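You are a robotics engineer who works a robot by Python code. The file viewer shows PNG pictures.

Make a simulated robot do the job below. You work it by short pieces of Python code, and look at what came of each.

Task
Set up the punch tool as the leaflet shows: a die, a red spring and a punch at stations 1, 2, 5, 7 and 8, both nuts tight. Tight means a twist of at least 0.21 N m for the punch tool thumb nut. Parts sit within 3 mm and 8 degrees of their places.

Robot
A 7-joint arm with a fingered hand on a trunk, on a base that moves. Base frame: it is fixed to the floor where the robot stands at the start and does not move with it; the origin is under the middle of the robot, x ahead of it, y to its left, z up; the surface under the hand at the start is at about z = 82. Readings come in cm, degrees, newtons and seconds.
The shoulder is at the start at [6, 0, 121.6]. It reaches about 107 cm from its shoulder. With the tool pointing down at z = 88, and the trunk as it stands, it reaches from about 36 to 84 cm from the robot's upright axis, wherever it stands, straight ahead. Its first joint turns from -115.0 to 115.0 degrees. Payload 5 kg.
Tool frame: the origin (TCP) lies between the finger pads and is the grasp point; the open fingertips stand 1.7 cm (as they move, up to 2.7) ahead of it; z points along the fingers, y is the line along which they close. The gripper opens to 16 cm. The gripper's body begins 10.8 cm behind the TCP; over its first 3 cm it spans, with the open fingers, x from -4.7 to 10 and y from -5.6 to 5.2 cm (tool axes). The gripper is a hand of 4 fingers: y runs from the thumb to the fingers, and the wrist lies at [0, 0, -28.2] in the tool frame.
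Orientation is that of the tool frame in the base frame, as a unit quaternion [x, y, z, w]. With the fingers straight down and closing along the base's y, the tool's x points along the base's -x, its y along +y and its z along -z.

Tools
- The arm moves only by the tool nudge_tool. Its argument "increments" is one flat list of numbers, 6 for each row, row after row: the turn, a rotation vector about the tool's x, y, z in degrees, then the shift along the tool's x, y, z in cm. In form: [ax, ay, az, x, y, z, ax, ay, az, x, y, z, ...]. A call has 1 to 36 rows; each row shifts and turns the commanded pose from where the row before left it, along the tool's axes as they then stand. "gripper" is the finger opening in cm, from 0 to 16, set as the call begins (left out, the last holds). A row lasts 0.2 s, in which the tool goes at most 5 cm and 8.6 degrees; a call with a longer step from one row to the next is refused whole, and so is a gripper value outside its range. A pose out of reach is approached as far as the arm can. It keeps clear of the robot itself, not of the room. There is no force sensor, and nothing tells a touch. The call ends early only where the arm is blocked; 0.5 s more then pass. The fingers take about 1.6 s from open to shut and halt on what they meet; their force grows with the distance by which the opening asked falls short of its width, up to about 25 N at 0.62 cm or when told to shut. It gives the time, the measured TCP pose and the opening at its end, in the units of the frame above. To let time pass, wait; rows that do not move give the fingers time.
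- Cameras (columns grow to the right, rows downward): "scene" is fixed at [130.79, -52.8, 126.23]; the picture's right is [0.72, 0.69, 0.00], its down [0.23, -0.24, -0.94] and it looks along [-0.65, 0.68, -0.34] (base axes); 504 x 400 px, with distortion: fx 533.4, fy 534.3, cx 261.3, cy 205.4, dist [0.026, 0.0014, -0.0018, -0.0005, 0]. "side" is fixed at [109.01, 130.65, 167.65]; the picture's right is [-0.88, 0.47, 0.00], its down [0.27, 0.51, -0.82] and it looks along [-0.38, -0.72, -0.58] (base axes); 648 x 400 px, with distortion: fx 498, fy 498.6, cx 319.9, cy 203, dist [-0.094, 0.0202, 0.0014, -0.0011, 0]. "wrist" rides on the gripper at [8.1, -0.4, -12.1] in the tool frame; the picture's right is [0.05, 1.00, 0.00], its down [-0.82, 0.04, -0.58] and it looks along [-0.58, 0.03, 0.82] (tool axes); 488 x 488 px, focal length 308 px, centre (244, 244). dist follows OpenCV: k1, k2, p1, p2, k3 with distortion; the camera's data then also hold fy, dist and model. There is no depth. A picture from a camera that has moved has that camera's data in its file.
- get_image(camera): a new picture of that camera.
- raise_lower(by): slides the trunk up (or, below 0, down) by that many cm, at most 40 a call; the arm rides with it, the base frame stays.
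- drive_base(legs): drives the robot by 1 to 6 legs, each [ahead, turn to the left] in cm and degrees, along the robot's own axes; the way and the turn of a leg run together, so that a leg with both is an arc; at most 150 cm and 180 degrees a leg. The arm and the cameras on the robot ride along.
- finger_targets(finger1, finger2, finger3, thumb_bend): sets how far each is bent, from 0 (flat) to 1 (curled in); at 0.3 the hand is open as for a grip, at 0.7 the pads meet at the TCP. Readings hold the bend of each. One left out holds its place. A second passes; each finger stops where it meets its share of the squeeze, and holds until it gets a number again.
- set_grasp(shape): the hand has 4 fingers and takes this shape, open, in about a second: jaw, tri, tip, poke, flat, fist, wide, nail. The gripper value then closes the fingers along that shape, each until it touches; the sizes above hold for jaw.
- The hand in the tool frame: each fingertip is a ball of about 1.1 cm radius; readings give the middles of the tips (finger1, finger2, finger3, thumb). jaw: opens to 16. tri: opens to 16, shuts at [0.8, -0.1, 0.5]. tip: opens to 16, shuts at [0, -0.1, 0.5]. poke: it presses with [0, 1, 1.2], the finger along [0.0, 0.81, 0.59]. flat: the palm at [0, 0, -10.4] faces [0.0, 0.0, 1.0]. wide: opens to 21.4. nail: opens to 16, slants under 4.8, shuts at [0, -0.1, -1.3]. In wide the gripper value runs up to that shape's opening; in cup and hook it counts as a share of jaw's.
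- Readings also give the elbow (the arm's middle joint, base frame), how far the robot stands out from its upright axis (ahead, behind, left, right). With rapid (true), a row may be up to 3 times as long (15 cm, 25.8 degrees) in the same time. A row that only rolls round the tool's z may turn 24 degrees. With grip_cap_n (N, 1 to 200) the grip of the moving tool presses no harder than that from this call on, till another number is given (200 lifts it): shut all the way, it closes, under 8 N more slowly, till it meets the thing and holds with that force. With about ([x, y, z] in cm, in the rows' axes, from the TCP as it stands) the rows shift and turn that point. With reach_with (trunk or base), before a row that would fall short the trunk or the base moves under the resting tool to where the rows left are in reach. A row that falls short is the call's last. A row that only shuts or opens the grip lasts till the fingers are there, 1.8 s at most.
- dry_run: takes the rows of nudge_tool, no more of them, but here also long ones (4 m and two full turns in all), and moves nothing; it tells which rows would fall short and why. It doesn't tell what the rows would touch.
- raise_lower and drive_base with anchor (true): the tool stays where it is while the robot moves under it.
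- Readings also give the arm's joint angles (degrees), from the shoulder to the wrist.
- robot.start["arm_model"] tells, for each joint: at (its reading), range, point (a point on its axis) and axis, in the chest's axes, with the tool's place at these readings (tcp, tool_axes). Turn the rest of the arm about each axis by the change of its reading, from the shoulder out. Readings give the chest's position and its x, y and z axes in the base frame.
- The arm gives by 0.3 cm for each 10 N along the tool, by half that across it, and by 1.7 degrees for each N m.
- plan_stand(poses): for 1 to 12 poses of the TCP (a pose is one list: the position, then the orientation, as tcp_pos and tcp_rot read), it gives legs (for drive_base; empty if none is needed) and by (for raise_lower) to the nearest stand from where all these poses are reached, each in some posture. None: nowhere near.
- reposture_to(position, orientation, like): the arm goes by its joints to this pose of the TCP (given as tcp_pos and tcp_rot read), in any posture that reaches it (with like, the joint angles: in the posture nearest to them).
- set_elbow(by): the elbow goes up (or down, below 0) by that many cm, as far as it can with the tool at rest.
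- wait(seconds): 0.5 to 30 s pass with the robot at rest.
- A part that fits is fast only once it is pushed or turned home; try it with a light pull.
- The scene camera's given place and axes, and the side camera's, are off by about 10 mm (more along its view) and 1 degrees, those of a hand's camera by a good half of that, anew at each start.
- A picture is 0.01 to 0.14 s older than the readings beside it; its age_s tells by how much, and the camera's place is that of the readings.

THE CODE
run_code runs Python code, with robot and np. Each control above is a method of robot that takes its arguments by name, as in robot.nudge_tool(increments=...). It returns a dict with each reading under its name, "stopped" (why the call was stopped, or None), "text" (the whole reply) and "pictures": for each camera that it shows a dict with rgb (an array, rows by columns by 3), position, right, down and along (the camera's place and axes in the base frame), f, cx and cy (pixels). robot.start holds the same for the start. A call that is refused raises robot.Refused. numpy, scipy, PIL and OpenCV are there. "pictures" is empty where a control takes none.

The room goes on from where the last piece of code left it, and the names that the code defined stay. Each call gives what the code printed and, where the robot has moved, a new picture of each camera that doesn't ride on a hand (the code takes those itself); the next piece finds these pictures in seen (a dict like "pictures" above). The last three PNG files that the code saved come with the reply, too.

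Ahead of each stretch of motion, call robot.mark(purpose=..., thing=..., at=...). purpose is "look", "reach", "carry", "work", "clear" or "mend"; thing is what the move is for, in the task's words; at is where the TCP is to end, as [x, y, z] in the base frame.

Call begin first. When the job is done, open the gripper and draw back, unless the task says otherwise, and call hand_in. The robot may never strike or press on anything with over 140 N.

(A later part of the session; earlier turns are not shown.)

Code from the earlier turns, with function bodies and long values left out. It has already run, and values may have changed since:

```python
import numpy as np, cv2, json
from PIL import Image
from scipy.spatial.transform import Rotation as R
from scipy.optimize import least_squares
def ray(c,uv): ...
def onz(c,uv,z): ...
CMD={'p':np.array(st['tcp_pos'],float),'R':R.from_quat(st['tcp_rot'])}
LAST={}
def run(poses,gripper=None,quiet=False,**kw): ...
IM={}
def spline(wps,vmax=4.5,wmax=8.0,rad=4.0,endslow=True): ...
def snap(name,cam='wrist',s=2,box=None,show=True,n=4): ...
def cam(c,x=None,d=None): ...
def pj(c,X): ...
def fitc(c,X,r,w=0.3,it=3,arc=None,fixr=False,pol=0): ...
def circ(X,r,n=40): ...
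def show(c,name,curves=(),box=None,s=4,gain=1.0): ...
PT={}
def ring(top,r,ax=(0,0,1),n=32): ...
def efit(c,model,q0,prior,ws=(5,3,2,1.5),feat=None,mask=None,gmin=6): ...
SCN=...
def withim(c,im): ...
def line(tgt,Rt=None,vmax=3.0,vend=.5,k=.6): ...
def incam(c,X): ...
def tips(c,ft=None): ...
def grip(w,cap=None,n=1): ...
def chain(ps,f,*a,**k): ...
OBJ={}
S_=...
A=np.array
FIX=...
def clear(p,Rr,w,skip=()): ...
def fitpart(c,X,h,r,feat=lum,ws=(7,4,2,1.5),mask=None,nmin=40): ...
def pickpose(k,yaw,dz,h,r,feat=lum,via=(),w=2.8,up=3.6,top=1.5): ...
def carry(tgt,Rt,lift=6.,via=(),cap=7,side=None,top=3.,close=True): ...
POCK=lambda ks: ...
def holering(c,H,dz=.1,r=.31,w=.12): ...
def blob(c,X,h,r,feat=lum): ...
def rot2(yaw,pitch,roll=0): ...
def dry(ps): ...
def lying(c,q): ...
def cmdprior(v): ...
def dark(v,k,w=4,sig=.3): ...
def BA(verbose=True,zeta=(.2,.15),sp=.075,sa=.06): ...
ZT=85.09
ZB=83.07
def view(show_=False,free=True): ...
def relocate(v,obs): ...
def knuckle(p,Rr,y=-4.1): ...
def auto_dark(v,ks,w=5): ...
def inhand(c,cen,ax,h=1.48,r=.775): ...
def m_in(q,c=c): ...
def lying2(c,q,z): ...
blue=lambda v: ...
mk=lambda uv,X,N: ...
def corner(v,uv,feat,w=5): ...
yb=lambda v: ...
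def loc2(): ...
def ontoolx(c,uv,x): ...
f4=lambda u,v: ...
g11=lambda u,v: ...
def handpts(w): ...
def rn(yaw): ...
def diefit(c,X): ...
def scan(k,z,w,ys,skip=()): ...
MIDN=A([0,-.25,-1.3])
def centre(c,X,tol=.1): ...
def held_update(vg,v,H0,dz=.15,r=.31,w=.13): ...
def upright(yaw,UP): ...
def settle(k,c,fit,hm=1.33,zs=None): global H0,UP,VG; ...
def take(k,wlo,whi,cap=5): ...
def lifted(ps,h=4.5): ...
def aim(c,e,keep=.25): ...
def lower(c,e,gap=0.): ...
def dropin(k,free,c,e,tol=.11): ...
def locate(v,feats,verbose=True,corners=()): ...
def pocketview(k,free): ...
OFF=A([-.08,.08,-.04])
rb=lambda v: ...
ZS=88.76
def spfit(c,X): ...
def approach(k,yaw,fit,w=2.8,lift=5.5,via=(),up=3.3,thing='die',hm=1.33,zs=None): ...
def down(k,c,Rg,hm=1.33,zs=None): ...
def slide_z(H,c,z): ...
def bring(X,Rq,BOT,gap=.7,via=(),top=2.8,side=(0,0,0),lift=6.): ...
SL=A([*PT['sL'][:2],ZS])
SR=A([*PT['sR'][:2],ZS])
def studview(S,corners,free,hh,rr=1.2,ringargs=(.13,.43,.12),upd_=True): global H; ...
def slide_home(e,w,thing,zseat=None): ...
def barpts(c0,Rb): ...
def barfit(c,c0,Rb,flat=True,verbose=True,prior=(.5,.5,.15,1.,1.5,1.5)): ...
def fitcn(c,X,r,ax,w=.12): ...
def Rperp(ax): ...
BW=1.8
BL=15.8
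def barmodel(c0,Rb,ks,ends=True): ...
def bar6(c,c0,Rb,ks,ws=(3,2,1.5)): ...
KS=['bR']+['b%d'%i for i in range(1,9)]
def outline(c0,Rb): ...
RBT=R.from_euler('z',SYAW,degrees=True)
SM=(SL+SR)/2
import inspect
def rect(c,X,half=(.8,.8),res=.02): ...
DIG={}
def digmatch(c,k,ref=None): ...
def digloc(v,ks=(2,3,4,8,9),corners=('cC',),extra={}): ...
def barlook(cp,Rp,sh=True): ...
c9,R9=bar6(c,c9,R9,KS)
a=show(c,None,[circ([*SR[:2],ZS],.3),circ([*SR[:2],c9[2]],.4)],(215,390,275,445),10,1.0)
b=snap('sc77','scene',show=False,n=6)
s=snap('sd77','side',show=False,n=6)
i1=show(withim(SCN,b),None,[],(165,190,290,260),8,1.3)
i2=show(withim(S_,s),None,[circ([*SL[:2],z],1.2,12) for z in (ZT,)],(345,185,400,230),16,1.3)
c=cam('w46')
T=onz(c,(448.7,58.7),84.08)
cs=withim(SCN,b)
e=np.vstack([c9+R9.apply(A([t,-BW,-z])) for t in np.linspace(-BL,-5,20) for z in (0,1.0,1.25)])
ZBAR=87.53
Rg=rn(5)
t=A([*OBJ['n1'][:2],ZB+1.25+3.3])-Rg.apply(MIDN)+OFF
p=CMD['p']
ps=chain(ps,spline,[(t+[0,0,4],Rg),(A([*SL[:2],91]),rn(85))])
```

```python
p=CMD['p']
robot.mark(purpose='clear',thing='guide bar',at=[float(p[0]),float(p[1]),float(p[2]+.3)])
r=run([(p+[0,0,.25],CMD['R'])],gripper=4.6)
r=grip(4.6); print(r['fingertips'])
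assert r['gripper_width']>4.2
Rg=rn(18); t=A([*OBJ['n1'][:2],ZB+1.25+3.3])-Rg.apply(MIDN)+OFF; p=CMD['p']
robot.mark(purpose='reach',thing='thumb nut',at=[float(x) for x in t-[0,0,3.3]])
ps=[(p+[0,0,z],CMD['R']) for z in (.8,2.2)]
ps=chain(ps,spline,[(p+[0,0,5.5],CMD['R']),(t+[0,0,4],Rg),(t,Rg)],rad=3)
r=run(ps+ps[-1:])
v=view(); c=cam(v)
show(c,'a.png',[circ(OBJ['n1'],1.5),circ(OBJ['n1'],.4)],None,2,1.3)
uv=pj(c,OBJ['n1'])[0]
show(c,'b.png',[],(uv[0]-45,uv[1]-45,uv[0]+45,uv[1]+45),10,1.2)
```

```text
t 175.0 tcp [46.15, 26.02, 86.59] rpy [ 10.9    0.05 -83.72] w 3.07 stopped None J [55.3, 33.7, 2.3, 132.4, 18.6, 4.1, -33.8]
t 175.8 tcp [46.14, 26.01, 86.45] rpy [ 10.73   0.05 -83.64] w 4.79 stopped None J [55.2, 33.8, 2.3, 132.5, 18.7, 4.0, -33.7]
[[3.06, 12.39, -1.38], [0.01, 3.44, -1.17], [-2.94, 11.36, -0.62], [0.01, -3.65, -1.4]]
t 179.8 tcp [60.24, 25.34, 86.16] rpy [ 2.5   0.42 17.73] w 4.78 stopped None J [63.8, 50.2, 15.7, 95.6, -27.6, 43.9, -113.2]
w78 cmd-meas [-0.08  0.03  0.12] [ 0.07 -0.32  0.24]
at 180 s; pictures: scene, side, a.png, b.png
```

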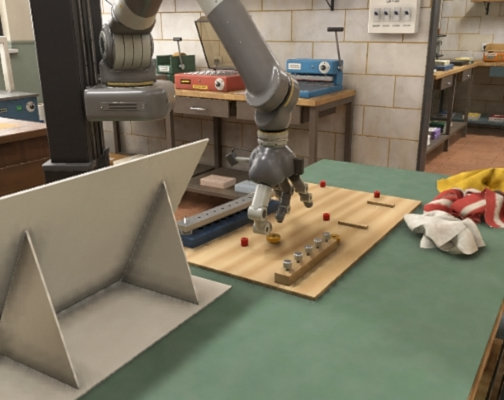

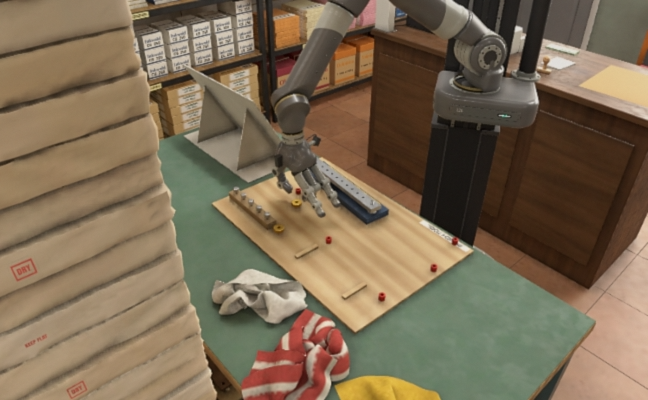

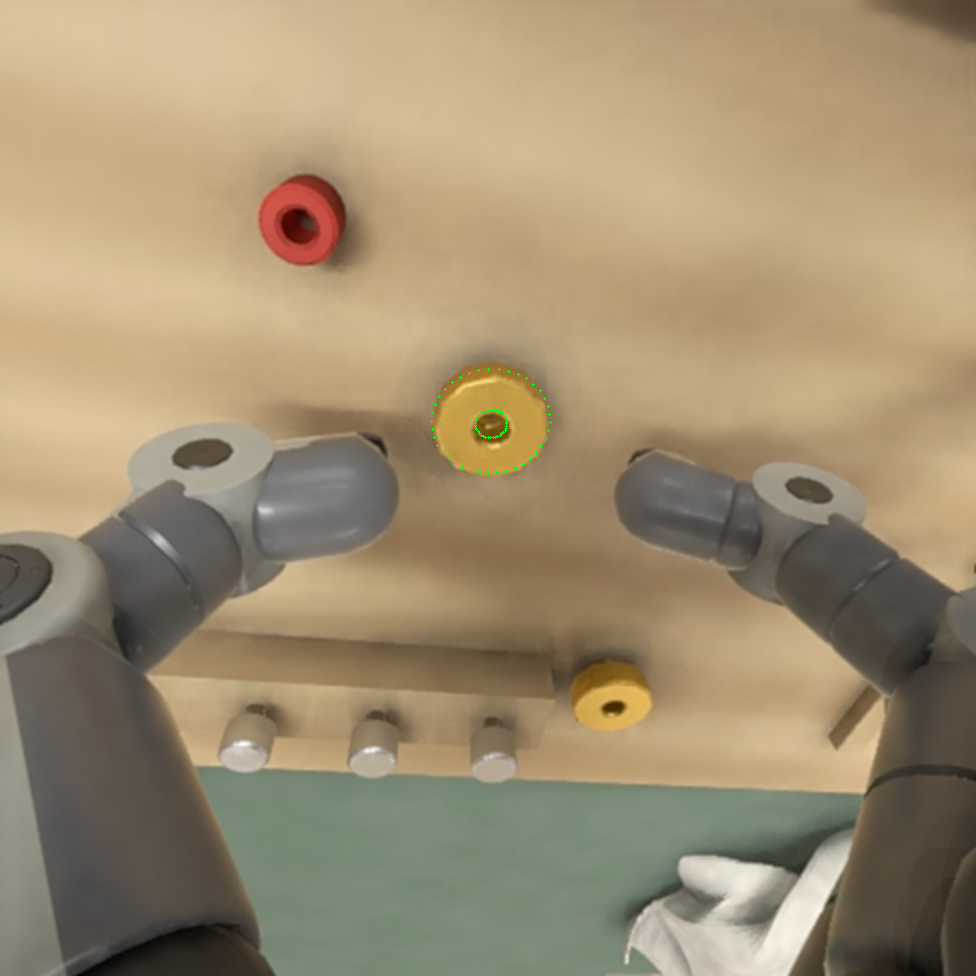

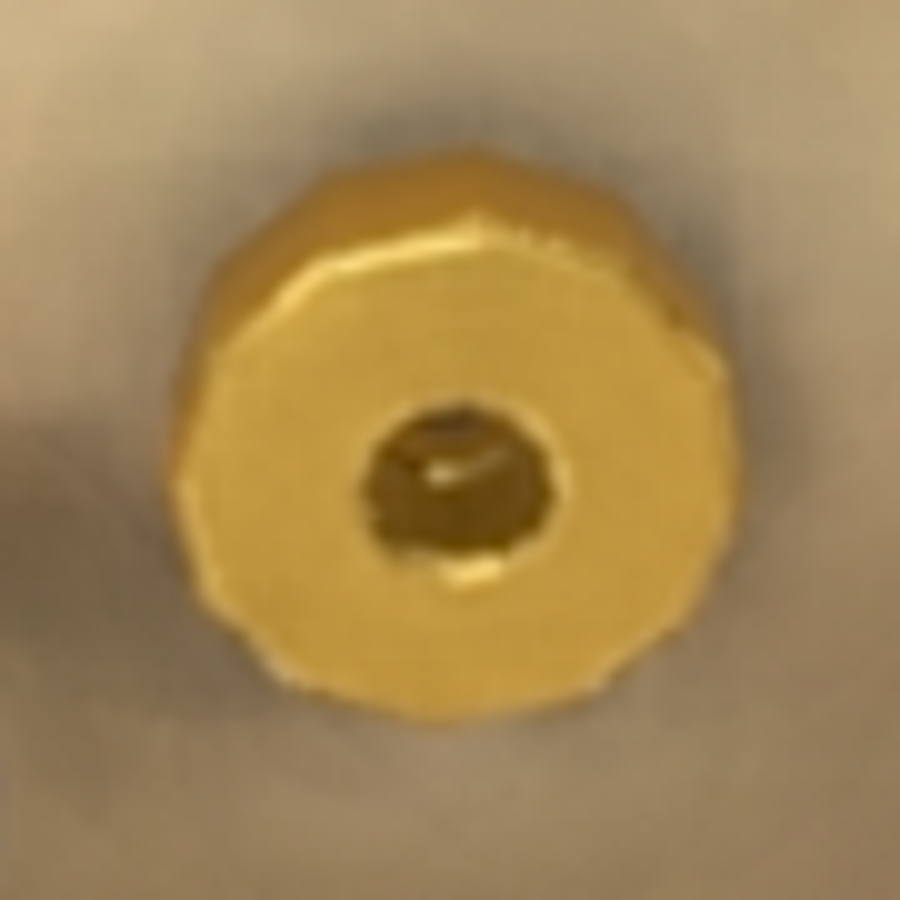

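```python
def poly12(c,top,rf,ph,h,ax=None,m=5):
    """silhouette of a 12-sided prism; rf = radius to the flats; ph = azimuth of one flat's normal (deg); ax: Rotation of the nut frame"""
    Rn=R.identity() if ax is None else ax; up=Rn.apply([0,0,1]); X=[];N=[];T=[]
    for k in range(12):
        a=np.radians(ph+30*k); n=Rn.apply([np.cos(a),np.sin(a),0]); t=np.cross(up,n); mid=top+rf*n
        facing=(c['position']-mid)@n>0
        for s in np.linspace(-.75,.75,m)*rf*np.tan(np.radians(15)):
            X.append(mid+s*t-(up*h if facing else 0)); N.append(n); T.append(t)
    return A(X),A(N),A(T)
gold=lambda v:v[...,2]*1.0-v[...,0]*.6
def nutfit0(c,X,ph,rf=1.42,h=.8,pr=(1,1,20,.1,.3),ws=(4,2.5,1.5),mask=None):
    mm=lambda q:poly12(c,A([q[0],q[1],X[2]]),q[3],q[2],q[4])
    q,i=efit(c,mm,[X[0],X[1],ph,rf,h],pr,feat=gold,ws=ws,gmin=3,mask=mask); return q,i,mm(q)[0]
c=cam('w78'); best=min((nutfit0(c,OBJ['n1'],ph) for ph in (0,10,20)),key=lambda t:t[1]['med']); print(best[:2])
Y,rr,md,inl=fitc(c,A([*best[0][:2],84.4]),.45,.15); print(Y,rr,md,inl)
ims=[show(c,None,[best[2],circ(Y,rr)],(uv[0]-45,uv[1]-45,uv[0]+45,uv[1]+45),6,1.2)]
obs=[(c,pj(c,Y)[0])]
for vv in ('w72','w73','w75'):
    c2=cam(vv); q,i,cv=nutfit0(c2,A([*best[0][:2],84.4]),best[0][2]); print(vv,q,i); u2=pj(c2,[*q[:2],84.4])[0]
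    Y2,r2,md,inl=fitc(c2,A([*q[:2],84.4]),.45,.15); print(Y2,r2,md,inl); obs.append((c2,pj(c2,Y2)[0]))
    if vv=='w73': ims.append(show(c2,None,[cv,circ(Y2,r2)],(u2[0]-45,u2[1]-45,u2[0]+45,u2[1]+45),6,1.2))
Am=np.zeros((3,3));bb=np.zeros(3)
for cc,u in obs:
    d=ray(cc,u);M=np.eye(3)-np.outer(d,d);Am+=M;bb+=M@cc['position']
print(np.linalg.solve(Am,bb))
Image.fromarray(np.hstack(ims)).save('a.png')
```

```text
(array([60.49, 25.07, 30.06,  1.46,  0.77]), {'med': 0.17, 'n': 57, 'of': 60, 'sd': array([0.01, 0.01, 0.81, 0.01, 0.04])})
[60.5  25.08 84.4 ] 0.4695817630045939 0.012410200100797212 0.8194444444444444
w72 [60.29 25.03 30.5   1.42  0.82] {'med': 0.09, 'n': 60, 'of': 60, 'sd': array([0.01, 0.01, 1.13, 0.01, 0.02])}
[60.26 25.05 84.4 ] 0.40177119312494985 0.014761936907201085 0.8888888888888888
w73 [60.26 25.05 29.91  1.41  0.82] {'med': 0.13, 'n': 60, 'of': 60, 'sd': array([0.01, 0.01, 1.18, 0.01, 0.02])}
[60.24 25.07 84.4 ] 0.4092488500168216 0.021127705670888317 0.7361111111111112
w75 [60.29 25.03 30.42  1.41  0.84] {'med': 0.11, 'n': 58, 'of': 60, 'sd': array([0.01, 0.01, 1.15, 0.01, 0.02])}
[60.25 25.05 84.4 ] 0.39675634908357593 0.01952119768626466 0.8472222222222222
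[60.43 25.01 84.3 ]
at 180 s; pictures: a.png
```

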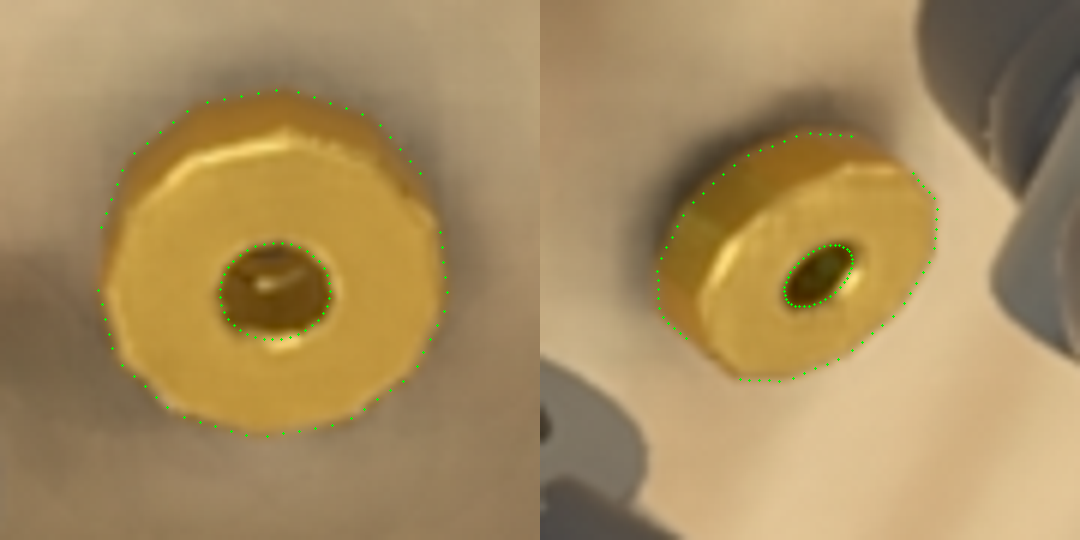

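```python
ZN=84.32
PH=[30.3]
def nutfit(c,X):
    q,i,cv=nutfit0(c,A([X[0],X[1],ZN]),PH[0],1.43,.82,pr=(1,1,20,.02,.03)); print('nut',q,i['med'],i['n'])
    if i['n']<30 or i['med']>.7:
        show(c,'fail.png',[cv],None,2,1.3); raise RuntimeError('nut not found')
    PH[0]=q[2]; return A([q[0],q[1],ZN]),cv
c=cam('w78'); OBJ['n1'],_=nutfit(c,OBJ['n1'])
Rg=rn(30.3); hm=1.2
want=A([*OBJ['n1'][:2],ZB+hm])-Rg.apply(MIDN); print(clear(want,Rg,4.1,['n1']))
r=run(line(aim(c,c['tp']-want,.5),Rg,vmax=1.2,vend=.35),gripper=4.0)
v=view(); c=cam(v); X,cv=nutfit(c,OBJ['n1']); print('tcp',c['tp'],'in tool',incam(c,X),LAST['fingertips'])
show(c,'a.png',[cv]+tips(c),(170,170,330,310),6,1.4)
```

```text
nut [60.54 25.09 30.77  1.46  0.81] 0.22 59
(1.7, 'base')
t 181.1 tcp [60.29, 25.33, 82.77] rpy [ 2.42  0.18 30.16] w 4.0 stopped None J [64.6, 54.4, 17.1, 94.1, -31.5, 42.0, -121.7]
w79 cmd-meas [ 0.1  -0.   -0.01] [0.08 0.   0.12]
nut [60.51 25.12 32.03  1.45  0.81] 0.28 58
tcp [60.31 25.4  82.98] in tool [-0.03 -0.28 -1.35] [[3.01, 12.48, -1.51], [0.05, 3.07, -1.19], [-2.94, 12.33, -1.28], [0.1, -3.32, -1.4]]
at 181 s; pictures: scene, side, a.png
```

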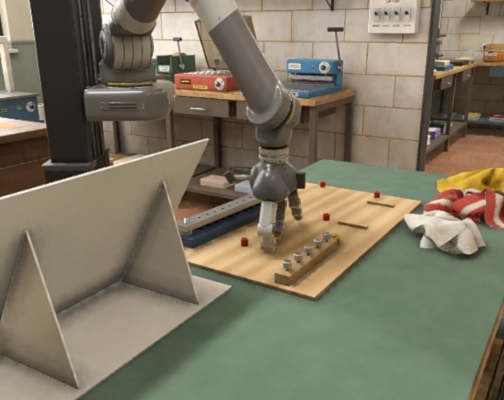

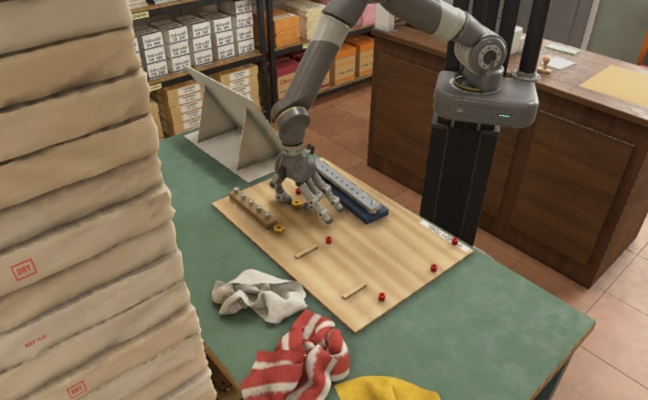

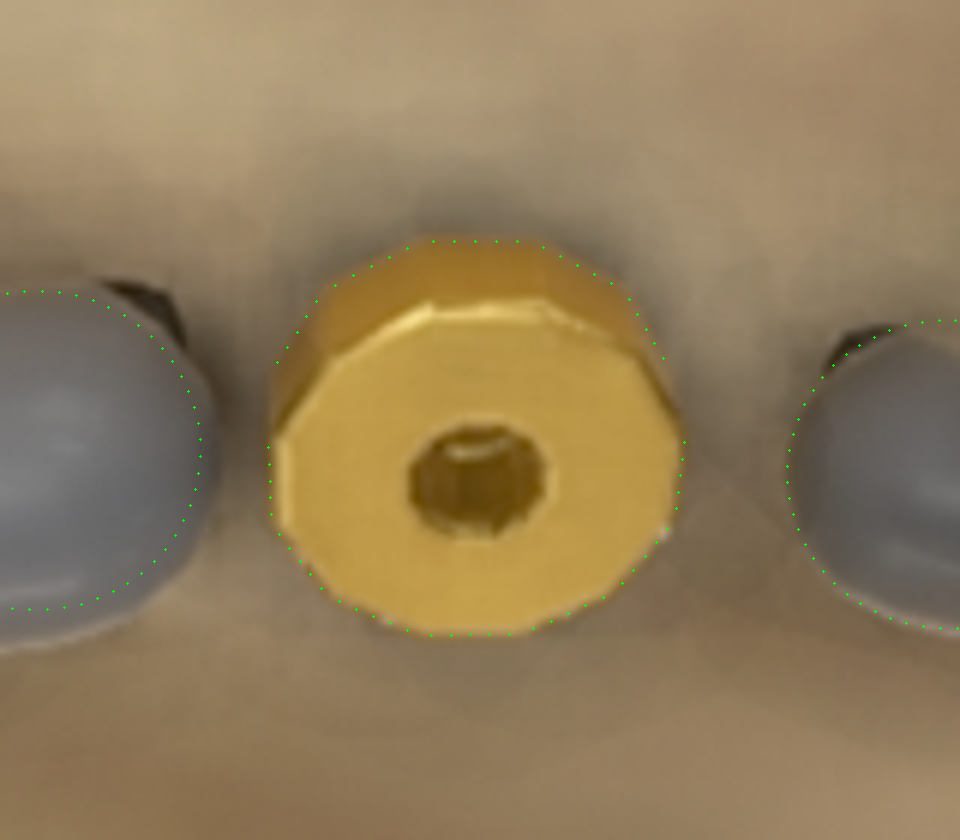

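```python
VG=v; H0=incam(c,X); UP=c['tR'].inv().apply([0,0,1]); RN0=c['tR'].inv()*R.from_euler('z',0,degrees=True); PH0=PH[0]
take('n1',2.1,3.1,cap=6)
v=view(); c=cam(v)
def nuthand(c,H,Rn,ph,free=(.3,.3,.1,3,3,8),mask=True,sh=None):
    """fit the held nut: H top centre (tool), Rn nut frame (tool)"""
    def mk(q): return c['tp']+c['tR'].apply(H+q[:3]),c['tR']*R.from_rotvec(q[3:],degrees=True)*Rn
    def mm(q):
        t,Rr=mk(q); a=poly12(c,t,1.45,ph,.81,Rr); b=ring(t,.46,Rr.apply([0,0,1]),n=20); return a,b
    ms=(lambda uv,X,N:np.abs(c['tR'].inv().apply(N)[:,1])<.8) if mask else None
    q,i=efit(c,lambda q:mm(q)[0],np.zeros(6),free,feat=gold,ws=(5,3,1.5),gmin=3,mask=ms)
    t,Rr=mk(q); print('nut in hand',q,i['med'],i['n'],'tilt',Rr.apply([0,0,1])[:2]*57.3)
    return H+q[:3],R.from_rotvec(q[3:],degrees=True)*Rn,mm(q)
H,RNH,(a,b)=nuthand(c,H0,RN0,PH0)
print(H,holering(cam(VG),H0,0,.46,.15),holering(c,H,0,.46,.15))
show(c,'a.png',[a[0],b[0]],(170,170,330,310),6,1.4)
```

```text
t 182.6 tcp [60.29, 25.38, 82.72] rpy [ 2.39  0.07 30.16] w 2.54 stopped None J [64.7, 54.4, 17.1, 94.1, -31.4, 41.9, -121.7]
[[3.02, 11.38, -0.63], [0.01, 2.17, -1.3], [-2.99, 11.32, -0.51], [-0.02, -2.64, -1.46]] [0.11, 0.71, 0.11, 0.52]
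w80 cmd-meas [ 0.1  -0.06  0.03] [ 0.04 -0.03  0.1 ]
nut in hand [-0.02 -0.    0.03  1.26  0.4   1.68] 0.12 28 tilt [-0.18  1.3 ]
[-0.05 -0.28 -1.32] (array([-0.07, -0.27, -1.35]), np.float64(0.494), 0.92) (array([-0.1 , -0.28, -1.32]), np.float64(0.499), 0.86)
at 183 s; pictures: scene, side, a.png
```

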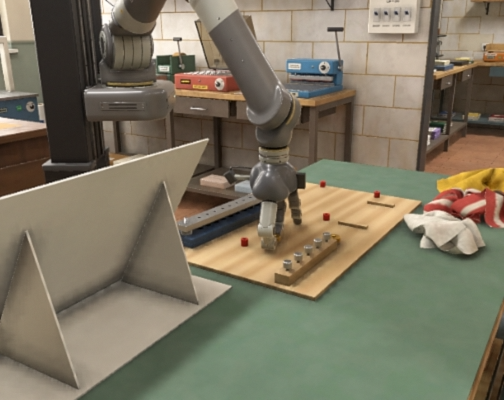

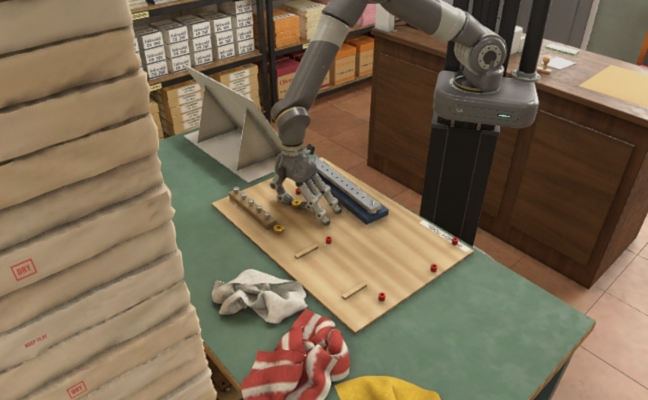

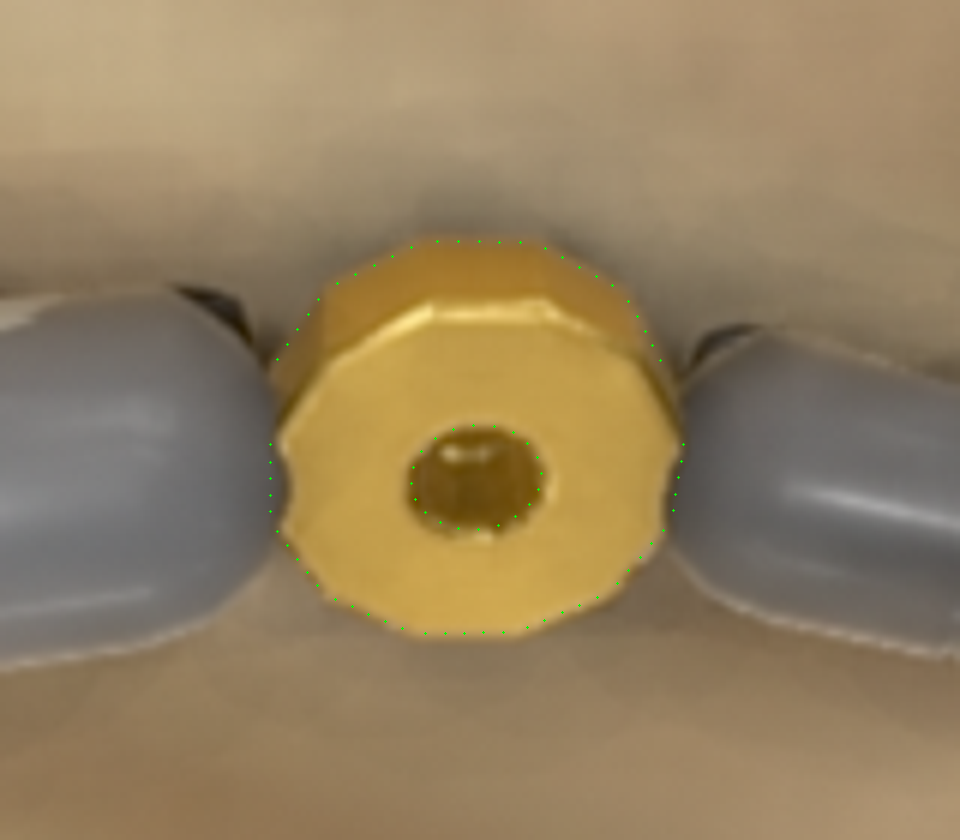

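```python
HH=1.45
H=H0+[-.02,0,0]
Rq=upright(80,UP); BOT=H-HH*UP
robot.mark(purpose='carry',thing='thumb nut',at=[float(x) for x in SL-Rq.apply(BOT)])
r=bring(SL,Rq,BOT,gap=.6,top=2.0,lift=8.0)
print(r["joints allow a turn about the tool's z of"])
v=view(); c=cam(v)
# bar hole positions in the base frame
for k,X in barpts(A([SM[0],SM[1],ZBAR]),RBT).items(): PT['k'+k]=X
show(c,'a.png',[circ(PT['kb%d'%i],.32) for i in (7,8,9)]+[circ(SL,.3),circ(PT['kbL'],.43),A([PT['cA'],PT['cB']])],None,2,1.3)
```

```text
t 185.7 tcp [44.09, 40.09, 89.21] rpy [ 2.36 -0.04 80.09] w 2.4 stopped None J [58.3, 36.2, 28.3, 124.2, -41.6, 34.0, -137.0]
[360.0, -50.0]
w81 cmd-meas [0.06 0.07 0.06] [ 0.07  0.04 -0.2 ]
at 186 s; pictures: scene, side, a.png
```

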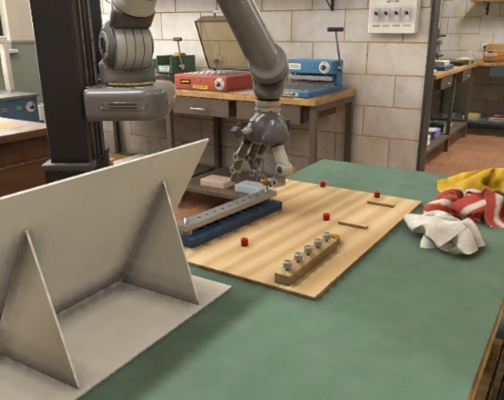

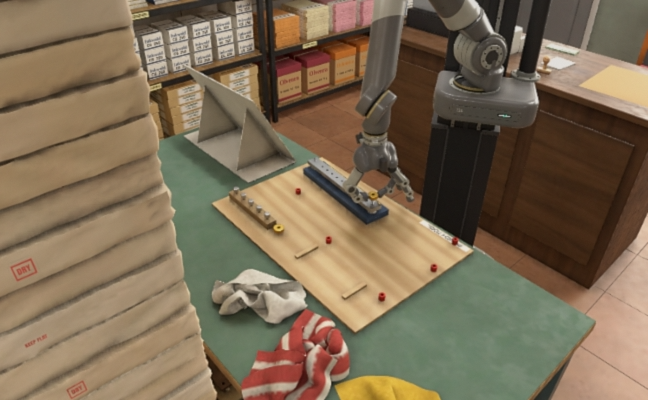

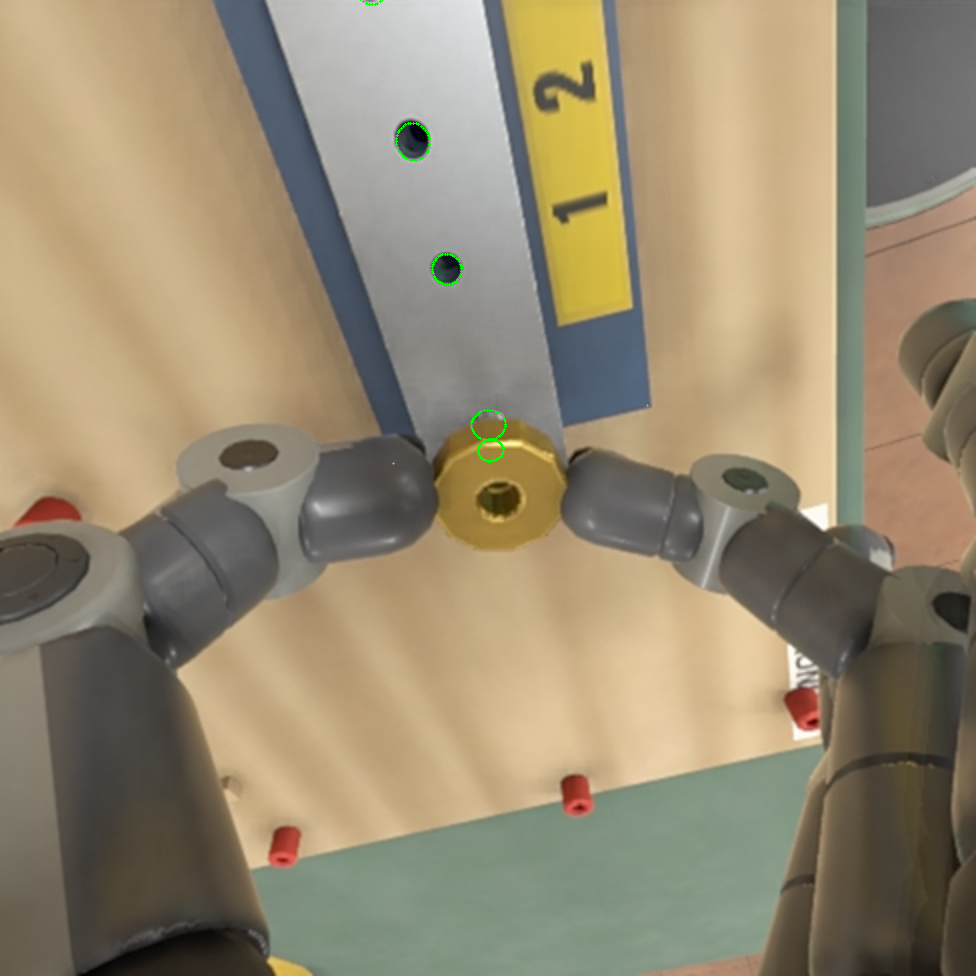

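```python
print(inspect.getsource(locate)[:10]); 
BARH=lambda ks:[('kb%d'%i,.325,1) for i in ks]
c=locate(v,BARH((7,8,9)),corners=('cA',))
print(digmatch(c,2)[0]-DIG[2])
H1,RN1,(a,b)=nuthand(c,H,RN0,PH0,free=(.3,.3,.15,6,6,8))
print(H1,holering(c,H1,0,.46,.15),LAST['fingertips'])
i1=show(c,None,[a[0],b[0]],(200,195,300,290),7,1.4); i0=show(cam('w80'),None,[],(200,195,300,290),7,1.4)
Image.fromarray(np.hstack([i0,i1])).save('a.png')
```

```text
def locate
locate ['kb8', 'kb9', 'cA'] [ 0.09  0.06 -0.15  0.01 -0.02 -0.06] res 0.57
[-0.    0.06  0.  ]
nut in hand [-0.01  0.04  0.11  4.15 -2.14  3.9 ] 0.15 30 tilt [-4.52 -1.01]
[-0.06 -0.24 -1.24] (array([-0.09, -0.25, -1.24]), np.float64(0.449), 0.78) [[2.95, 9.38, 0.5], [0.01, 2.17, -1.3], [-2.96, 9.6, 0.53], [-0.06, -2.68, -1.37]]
at 186 s; pictures: a.png
```

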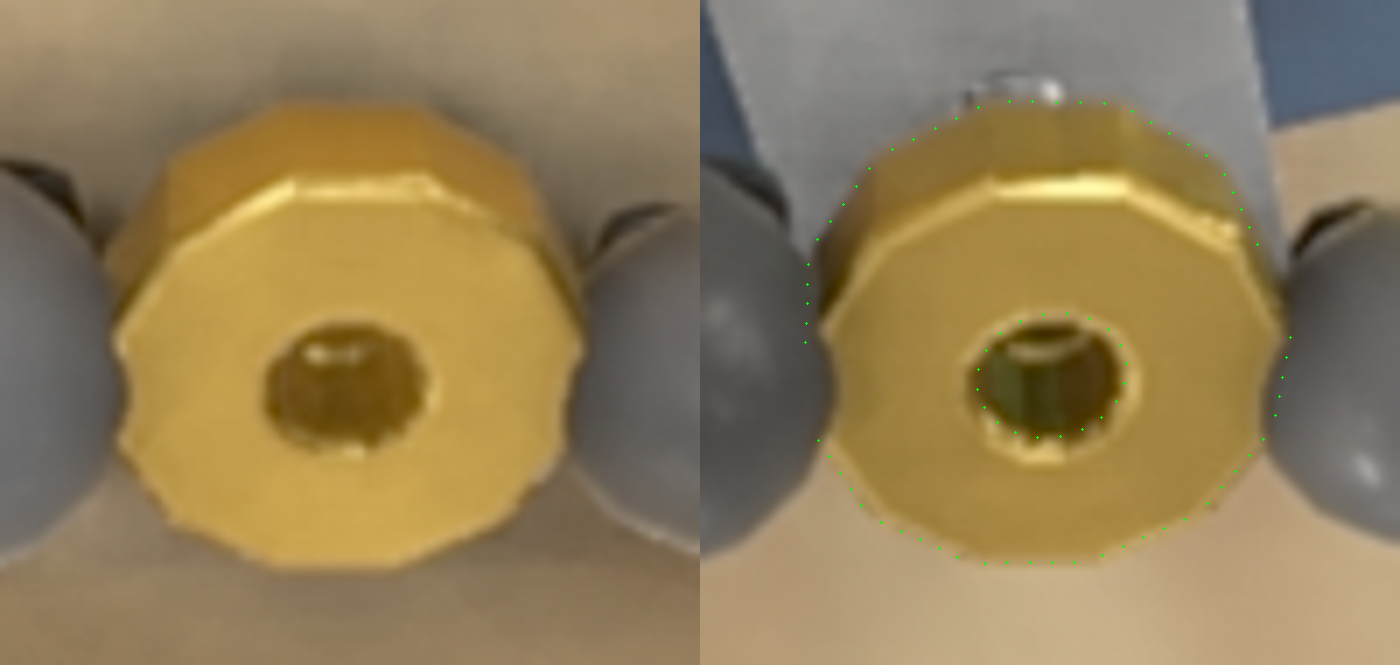

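```python
def loc2(v,holes=(),digs=(),corners=(),verbose=True):
    for it in range(2):
        c=cam(v); obs={}
        for i in holes:
            k='kb%d'%i; uv=pj(c,PT[k])[0]
            if not(14<uv[0]<474 and 14<uv[1]<474): continue
            Y,rr,md,inl=fitc(c,PT[k],.325,.2,pol=1)
            if inl>.65 and abs(rr-.325)<.05: obs[k]=pj(c,Y)[0]
        for k in digs:
            uv=pj(c,DIG[k])[0]
            if not(30<uv[0]<458 and 30<uv[1]<458): continue
            X,sc=digmatch(c,k)
            if sc>.88: obs['g%d'%k]=pj(c,X)[0]
        for k in corners:
            uv=pj(c,PT[k])[0]
            if 10<uv[0]<478 and 10<uv[1]<478:
                u2=corner(v,uv,yb,6)
                if np.linalg.norm(u2-uv)<5: obs[k]=u2
        if not obs: print('no features'); return c
        X=A([PT[k] for k in obs]); U=A([obs[k] for k in obs])
        s=least_squares(lambda d:np.r_[(pj(cam(v,d=d),X)-U).ravel()/.4,d/A([.12,.12,.12,.06,.06,.06])],np.zeros(6),loss='soft_l1'); IM[v]['d']=s.x
    if verbose: print('loc',list(obs),s.x[:3],np.round(s.fun[:-6]*.4,1))
    return cam(v)
H=H0+[-.02,.01,.04]; BOT=H-HH*UP
for kw in (dict(holes=(8,9)),dict(digs=(2,),corners=('cA',)),dict(holes=(8,9),digs=(2,),corners=('cA',))):
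    c=loc2(v,**kw); e=c['tp']+c['tR'].apply(BOT)-SL; print(e,c['tp'],CMD['p']-c['tp'])
print(c['tR'].apply(UP))
show(c,'a.png',[circ([*SL[:2],ZBAR],.4,30)],(225,195,275,235),16,1.2)
```

```text
loc ['kb8', 'kb9'] [ 0.08  0.04 -0.04] [ 0.   0.1 -0.1 -0.1]
[-0.08  0.06  0.42] [44.01 39.95 89.33] [-0.01  0.03  0.1 ]
loc ['g2', 'cA'] [ 0.12  0.   -0.03] [ 0.3 -0.1 -0.7  0.1]
[-0.03  0.02  0.43] [44.06 39.91 89.34] [-0.06  0.07  0.09]
loc ['kb8', 'kb9', 'g2', 'cA'] [ 0.09  0.05 -0.11] [ 0.3  0.1  0.2  0.2 -0.2 -1.1 -0.9  0.1]
[-0.06  0.06  0.36] [44.02 39.96 89.27] [-0.03  0.02  0.16]
[-0.  0.  1.]
at 186 s; pictures: a.png
```

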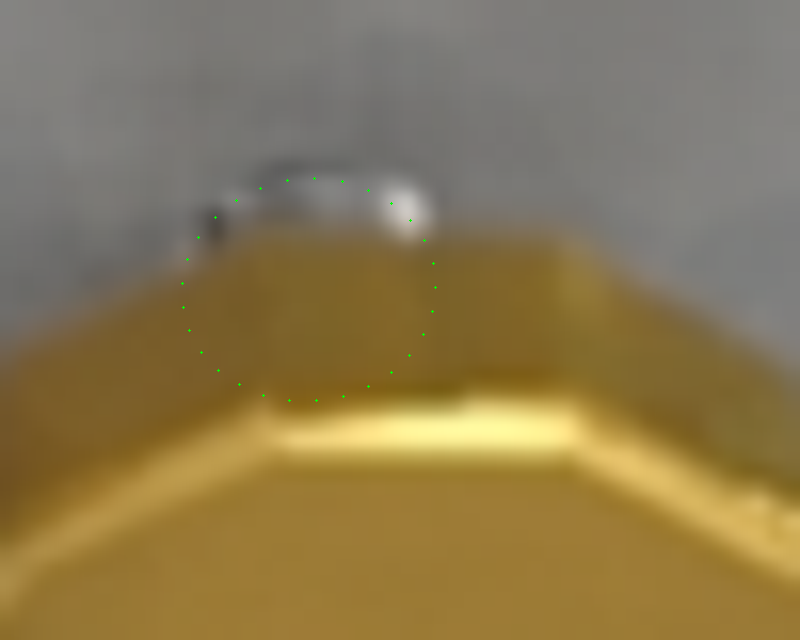

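```python
p=CMD['p']+[.05,-.05,0]
r=run([(p-[0,0,z],CMD['R']) for z in (.25,.45,.6,.75)])
def nutlook(holes=(7,8,9),digs=(2,3),corners=('cA','cB'),S=SL,sh=True):
    v=view(free=False); c=loc2(v,holes,digs,corners)
    Hh,rr,inl=holering(c,H,0,.46,.15); Hh=Hh+A([.04,0,0])
    top=c['tp']+c['tR'].apply(Hh)
    print('tcp',c['tp'],'cmd-true',CMD['p']-c['tp'],'hole in tool',Hh,rr,inl,'top-S',top-S,LAST['fingertips'],LAST['gripper_width'])
    if sh: show(c,'a.png',[circ(top,.46)],(150,150,350,320),5,1.3)
    return v,c
v,c=nutlook()
```

```text
t 186.9 tcp [44.1, 39.88, 88.62] rpy [ 2.36 -0.04 80.02] w 2.4 stopped None J [57.8, 37.0, 27.6, 124.2, -42.1, 33.2, -136.2]
w82 cmd-meas [-0.1   0.16 -0.03] [ 0.06 -0.05  0.01]
loc ['kb8', 'kb9', 'g2', 'cA', 'cB'] [-0.13  0.04 -0.07] [ 0.3  0.2  0.3  0.3 -0.2 -1.4 -0.4 -0.3 -0.2  0.2]
tcp [44.01 39.81 88.65] cmd-true [0.04 0.12 0.04] hole in tool [-0.04 -0.28 -1.31] 0.482 0.86 top-S [-0.07 -0.09  1.18] [[2.95, 9.38, 0.5], [0.01, 2.17, -1.3], [-2.96, 9.6, 0.53], [-0.06, -2.68, -1.37]] 2.4
at 187 s; pictures: scene, side, a.png
```

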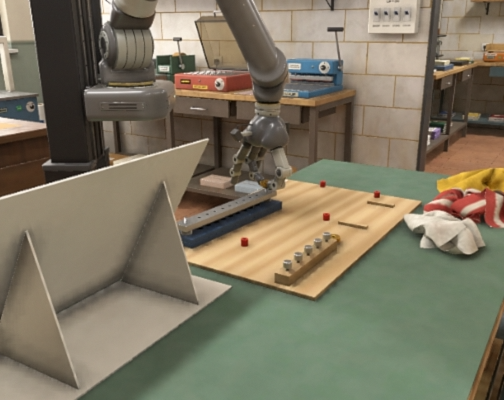

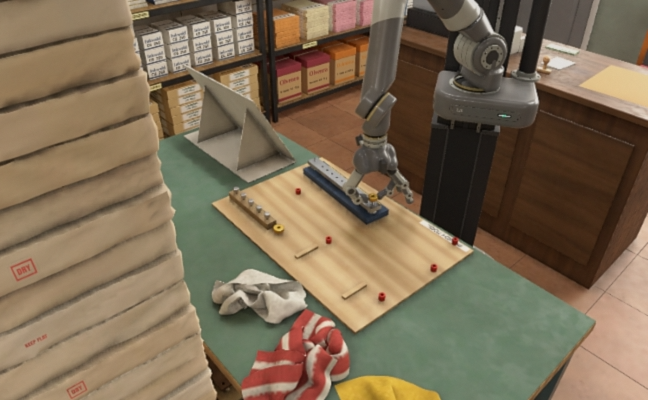

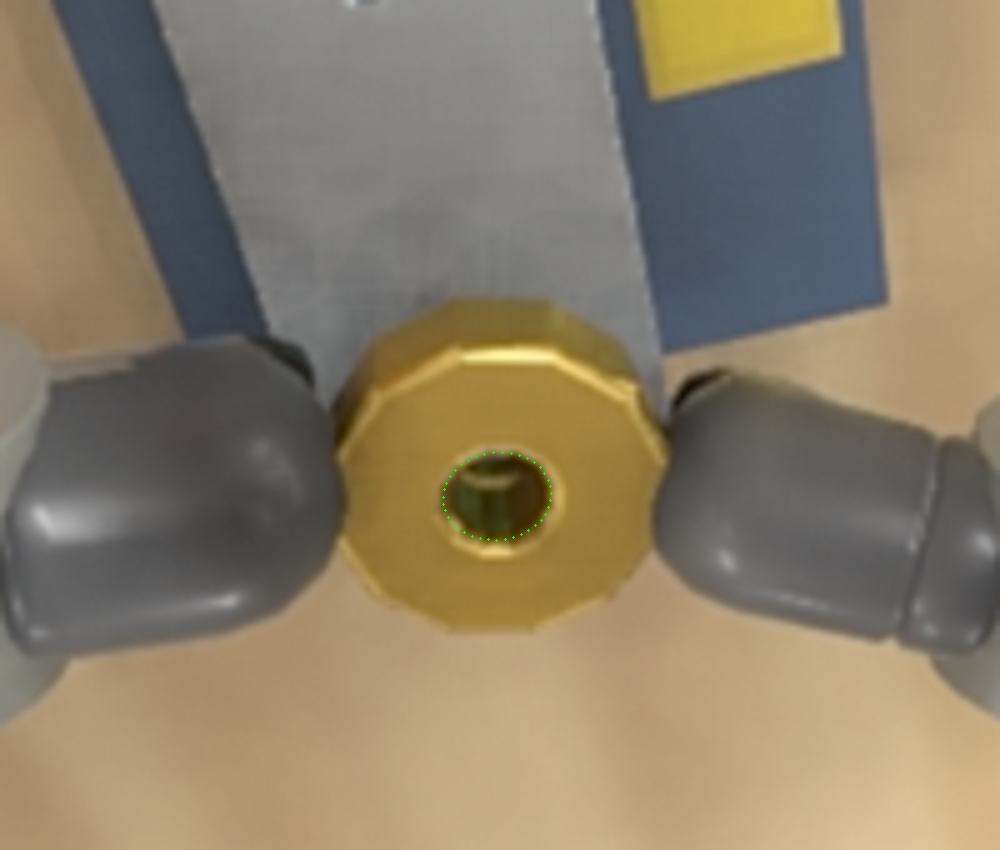

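```python
p=CMD['p']+[.04,.06,0]
r=run([(p-[0,0,z],CMD['R']) for z in (.14,.28)])
v,c=nutlook()
```

```text
t 187.7 tcp [44.14, 39.87, 88.44] rpy [ 2.36 -0.04 80.09] w 2.4 stopped None J [57.4, 37.4, 27.3, 123.9, -42.3, 33.0, -135.9]
w83 cmd-meas [ 0.    0.06 -0.02] [ 0.06 -0.04 -0.22]
loc ['kb8', 'kb9', 'g2', 'cA', 'cB'] [-0.   -0.02 -0.05] [ 0.2  0.1  0.2  0.2 -0.1 -1.2 -0.9  0.1 -0.  -0. ]
tcp [44.08 39.92 88.38] cmd-true [0.   0.07 0.02] hole in tool [-0.04 -0.28 -1.31] 0.477 0.85 top-S [0.   0.01 0.92] [[2.95, 9.38, 0.5], [0.01, 2.17, -1.3], [-2.96, 9.6, 0.53], [-0.06, -2.68, -1.37]] 2.4
at 188 s; pictures: scene, side, a.png
```

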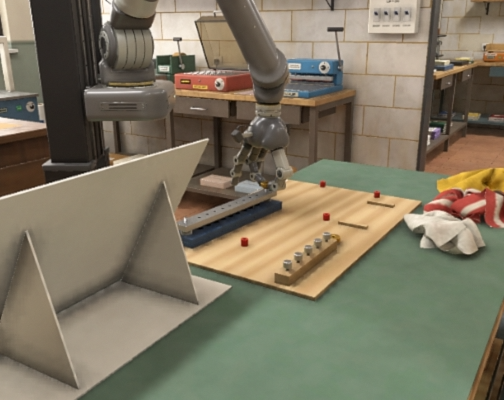

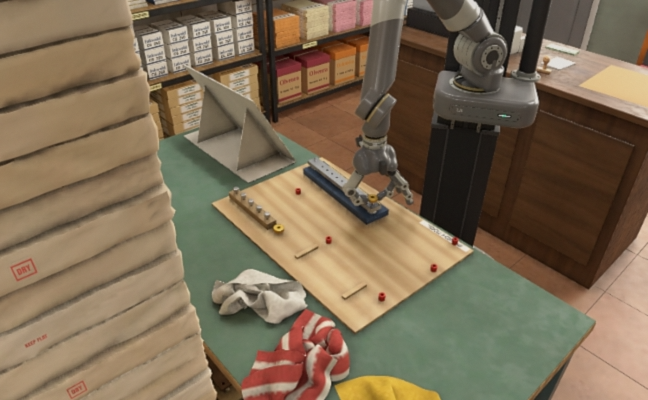

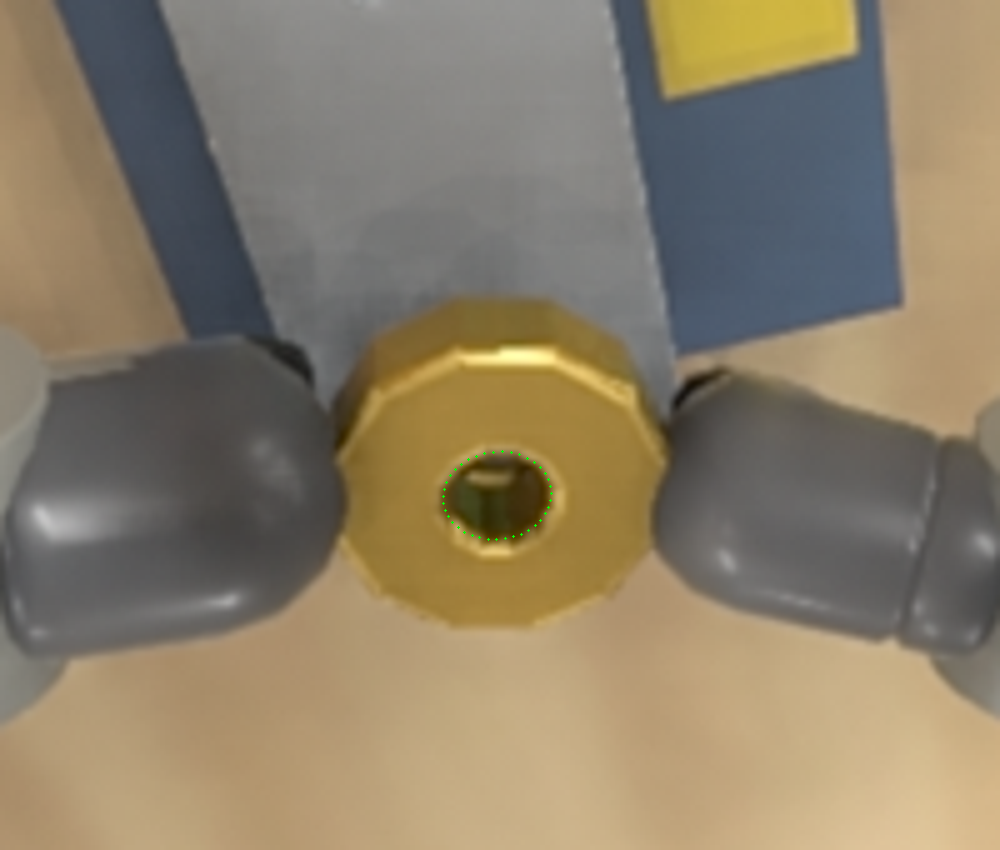

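```python
p=CMD['p']
r=run([(p-[0,0,z],CMD['R']) for z in (.15,.3,.42)])
v,c=nutlook()
```

```text
t 188.7 tcp [44.25, 40.0, 88.05] rpy [ 2.36 -0.04 80.09] w 2.45 stopped None J [57.0, 37.9, 26.9, 124.0, -42.6, 32.3, -135.3]
w84 cmd-meas [-0.04 -0.04 -0.12] [ 0.13  0.01 -0.12]
loc ['kb8', 'kb9', 'g2', 'cA'] [-0.07 -0.06 -0.13] [ 0.2  0.1  0.3  0.2 -0.2 -1.3 -0.6  0.1]
tcp [44.06 39.96 87.98] cmd-true [0.03 0.03 0.  ] hole in tool [-0.1  -0.25 -1.31] 0.45 0.78 top-S [-0.04  0.12  0.52] [[2.95, 9.38, 0.5], [0.01, 2.17, -1.3], [-2.96, 9.6, 0.53], [-0.06, -2.68, -1.37]] 2.45
at 189 s; pictures: scene, side, a.png
```

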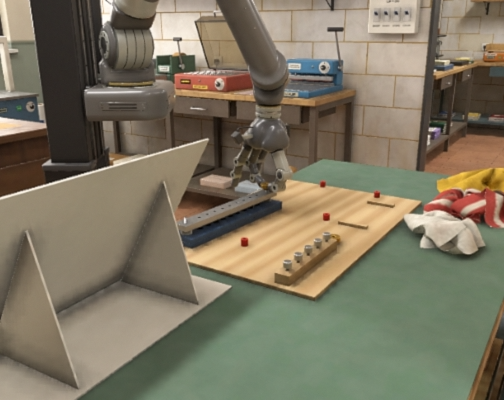

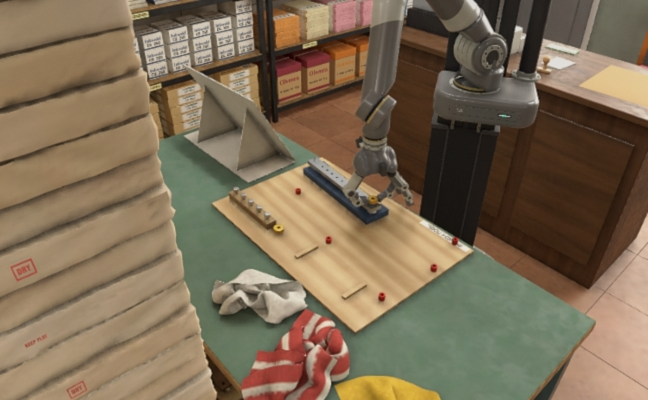

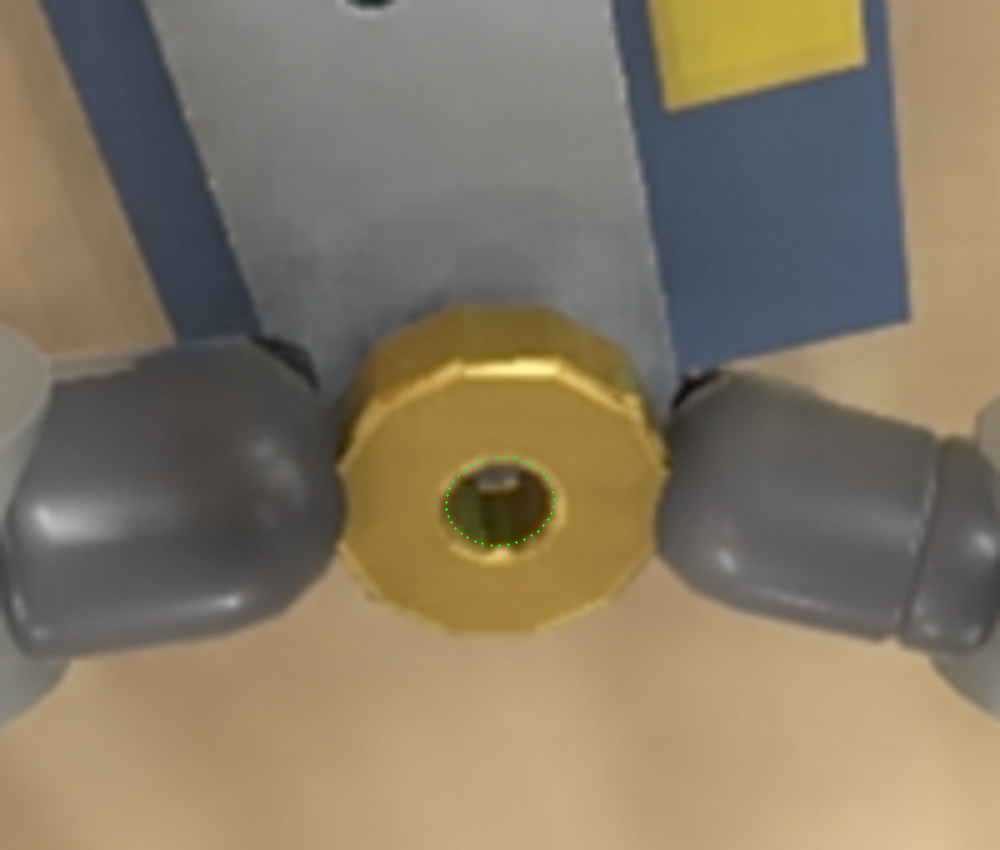

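```python
def turn(ang,Ht,dz=0.,step=8.2,axis=None):
    """rows that turn the tool about the vertical through the tool point Ht"""
    P=CMD['p']+CMD['R'].apply(Ht); n=int(np.ceil(abs(ang)/step)); out=[]
    for k in range(1,n+1):
        Rk=R.from_euler('z',ang*k/n,degrees=True)*CMD['R']; Pk=P.copy()
        if axis is not None: Pk[:2]+=(A(axis)[:2]-P[:2])*min(1,k/min(n,4))
        out.append((Pk+[0,0,dz*k/n]-Rk.apply(Ht),Rk))
    return out
print(CMD['p']+CMD['R'].apply(H)-SL)
ps=turn(-205,H,-.08,axis=SL+[.01,.05,0])
print([clear(q,r_,2.5,['sL']) for q,r_ in ps[::2]])
robot.mark(purpose='work',thing='thumb nut',at=[float(x) for x in ps[-1][0]])
r=run(ps,grip_cap_n=10)
print(r["joints allow a turn about the tool's z of"])
v,c=nutlook()
show(c,'b.png',[],None,2,1.3)
```

```text
[-0.    0.09  0.52]
[(0.4, 'bar'), (0.4, 'bar'), (0.4, 'bar'), (0.4, 'bar'), (0.4, 'bar'), (0.4, 'bar'), (0.4, 'bar'), (0.4, 'bar'), (0.4, 'bar'), (0.4, 'bar'), (0.4, 'bar'), (0.4, 'bar'), (0.4, 'bar')]
t 194.2 tcp [44.72, 39.74, 87.93] rpy [   2.62    0.32 -125.22] w 2.31 stopped None J [11.7, 35.7, -22.4, 126.6, 26.1, 24.3, 15.4]
[210.0, -260.0]
w85 cmd-meas [-0.04  0.16 -0.1 ] [-0.13  0.34  0.42]
loc ['kb7', 'kb8', 'kb9', 'cA', 'cB'] [-0.05 -0.06 -0.15] [ 0.3  0.   0.1 -0.1 -0.1 -0.4 -0.2  0.  -0.1  0.4]
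tcp [44.72 39.58 87.86] cmd-true [0.   0.22 0.05] hole in tool [-0.09 -0.37 -1.31] 0.542 0.78 top-S [-0.11 -0.15  0.39] [[2.95, 9.38, 0.5], [0.08, 1.96, -1.24], [-2.96, 9.6, 0.53], [-0.06, -2.68, -1.37]] 2.31
at 194 s; pictures: scene, side, a.png, b.png
```

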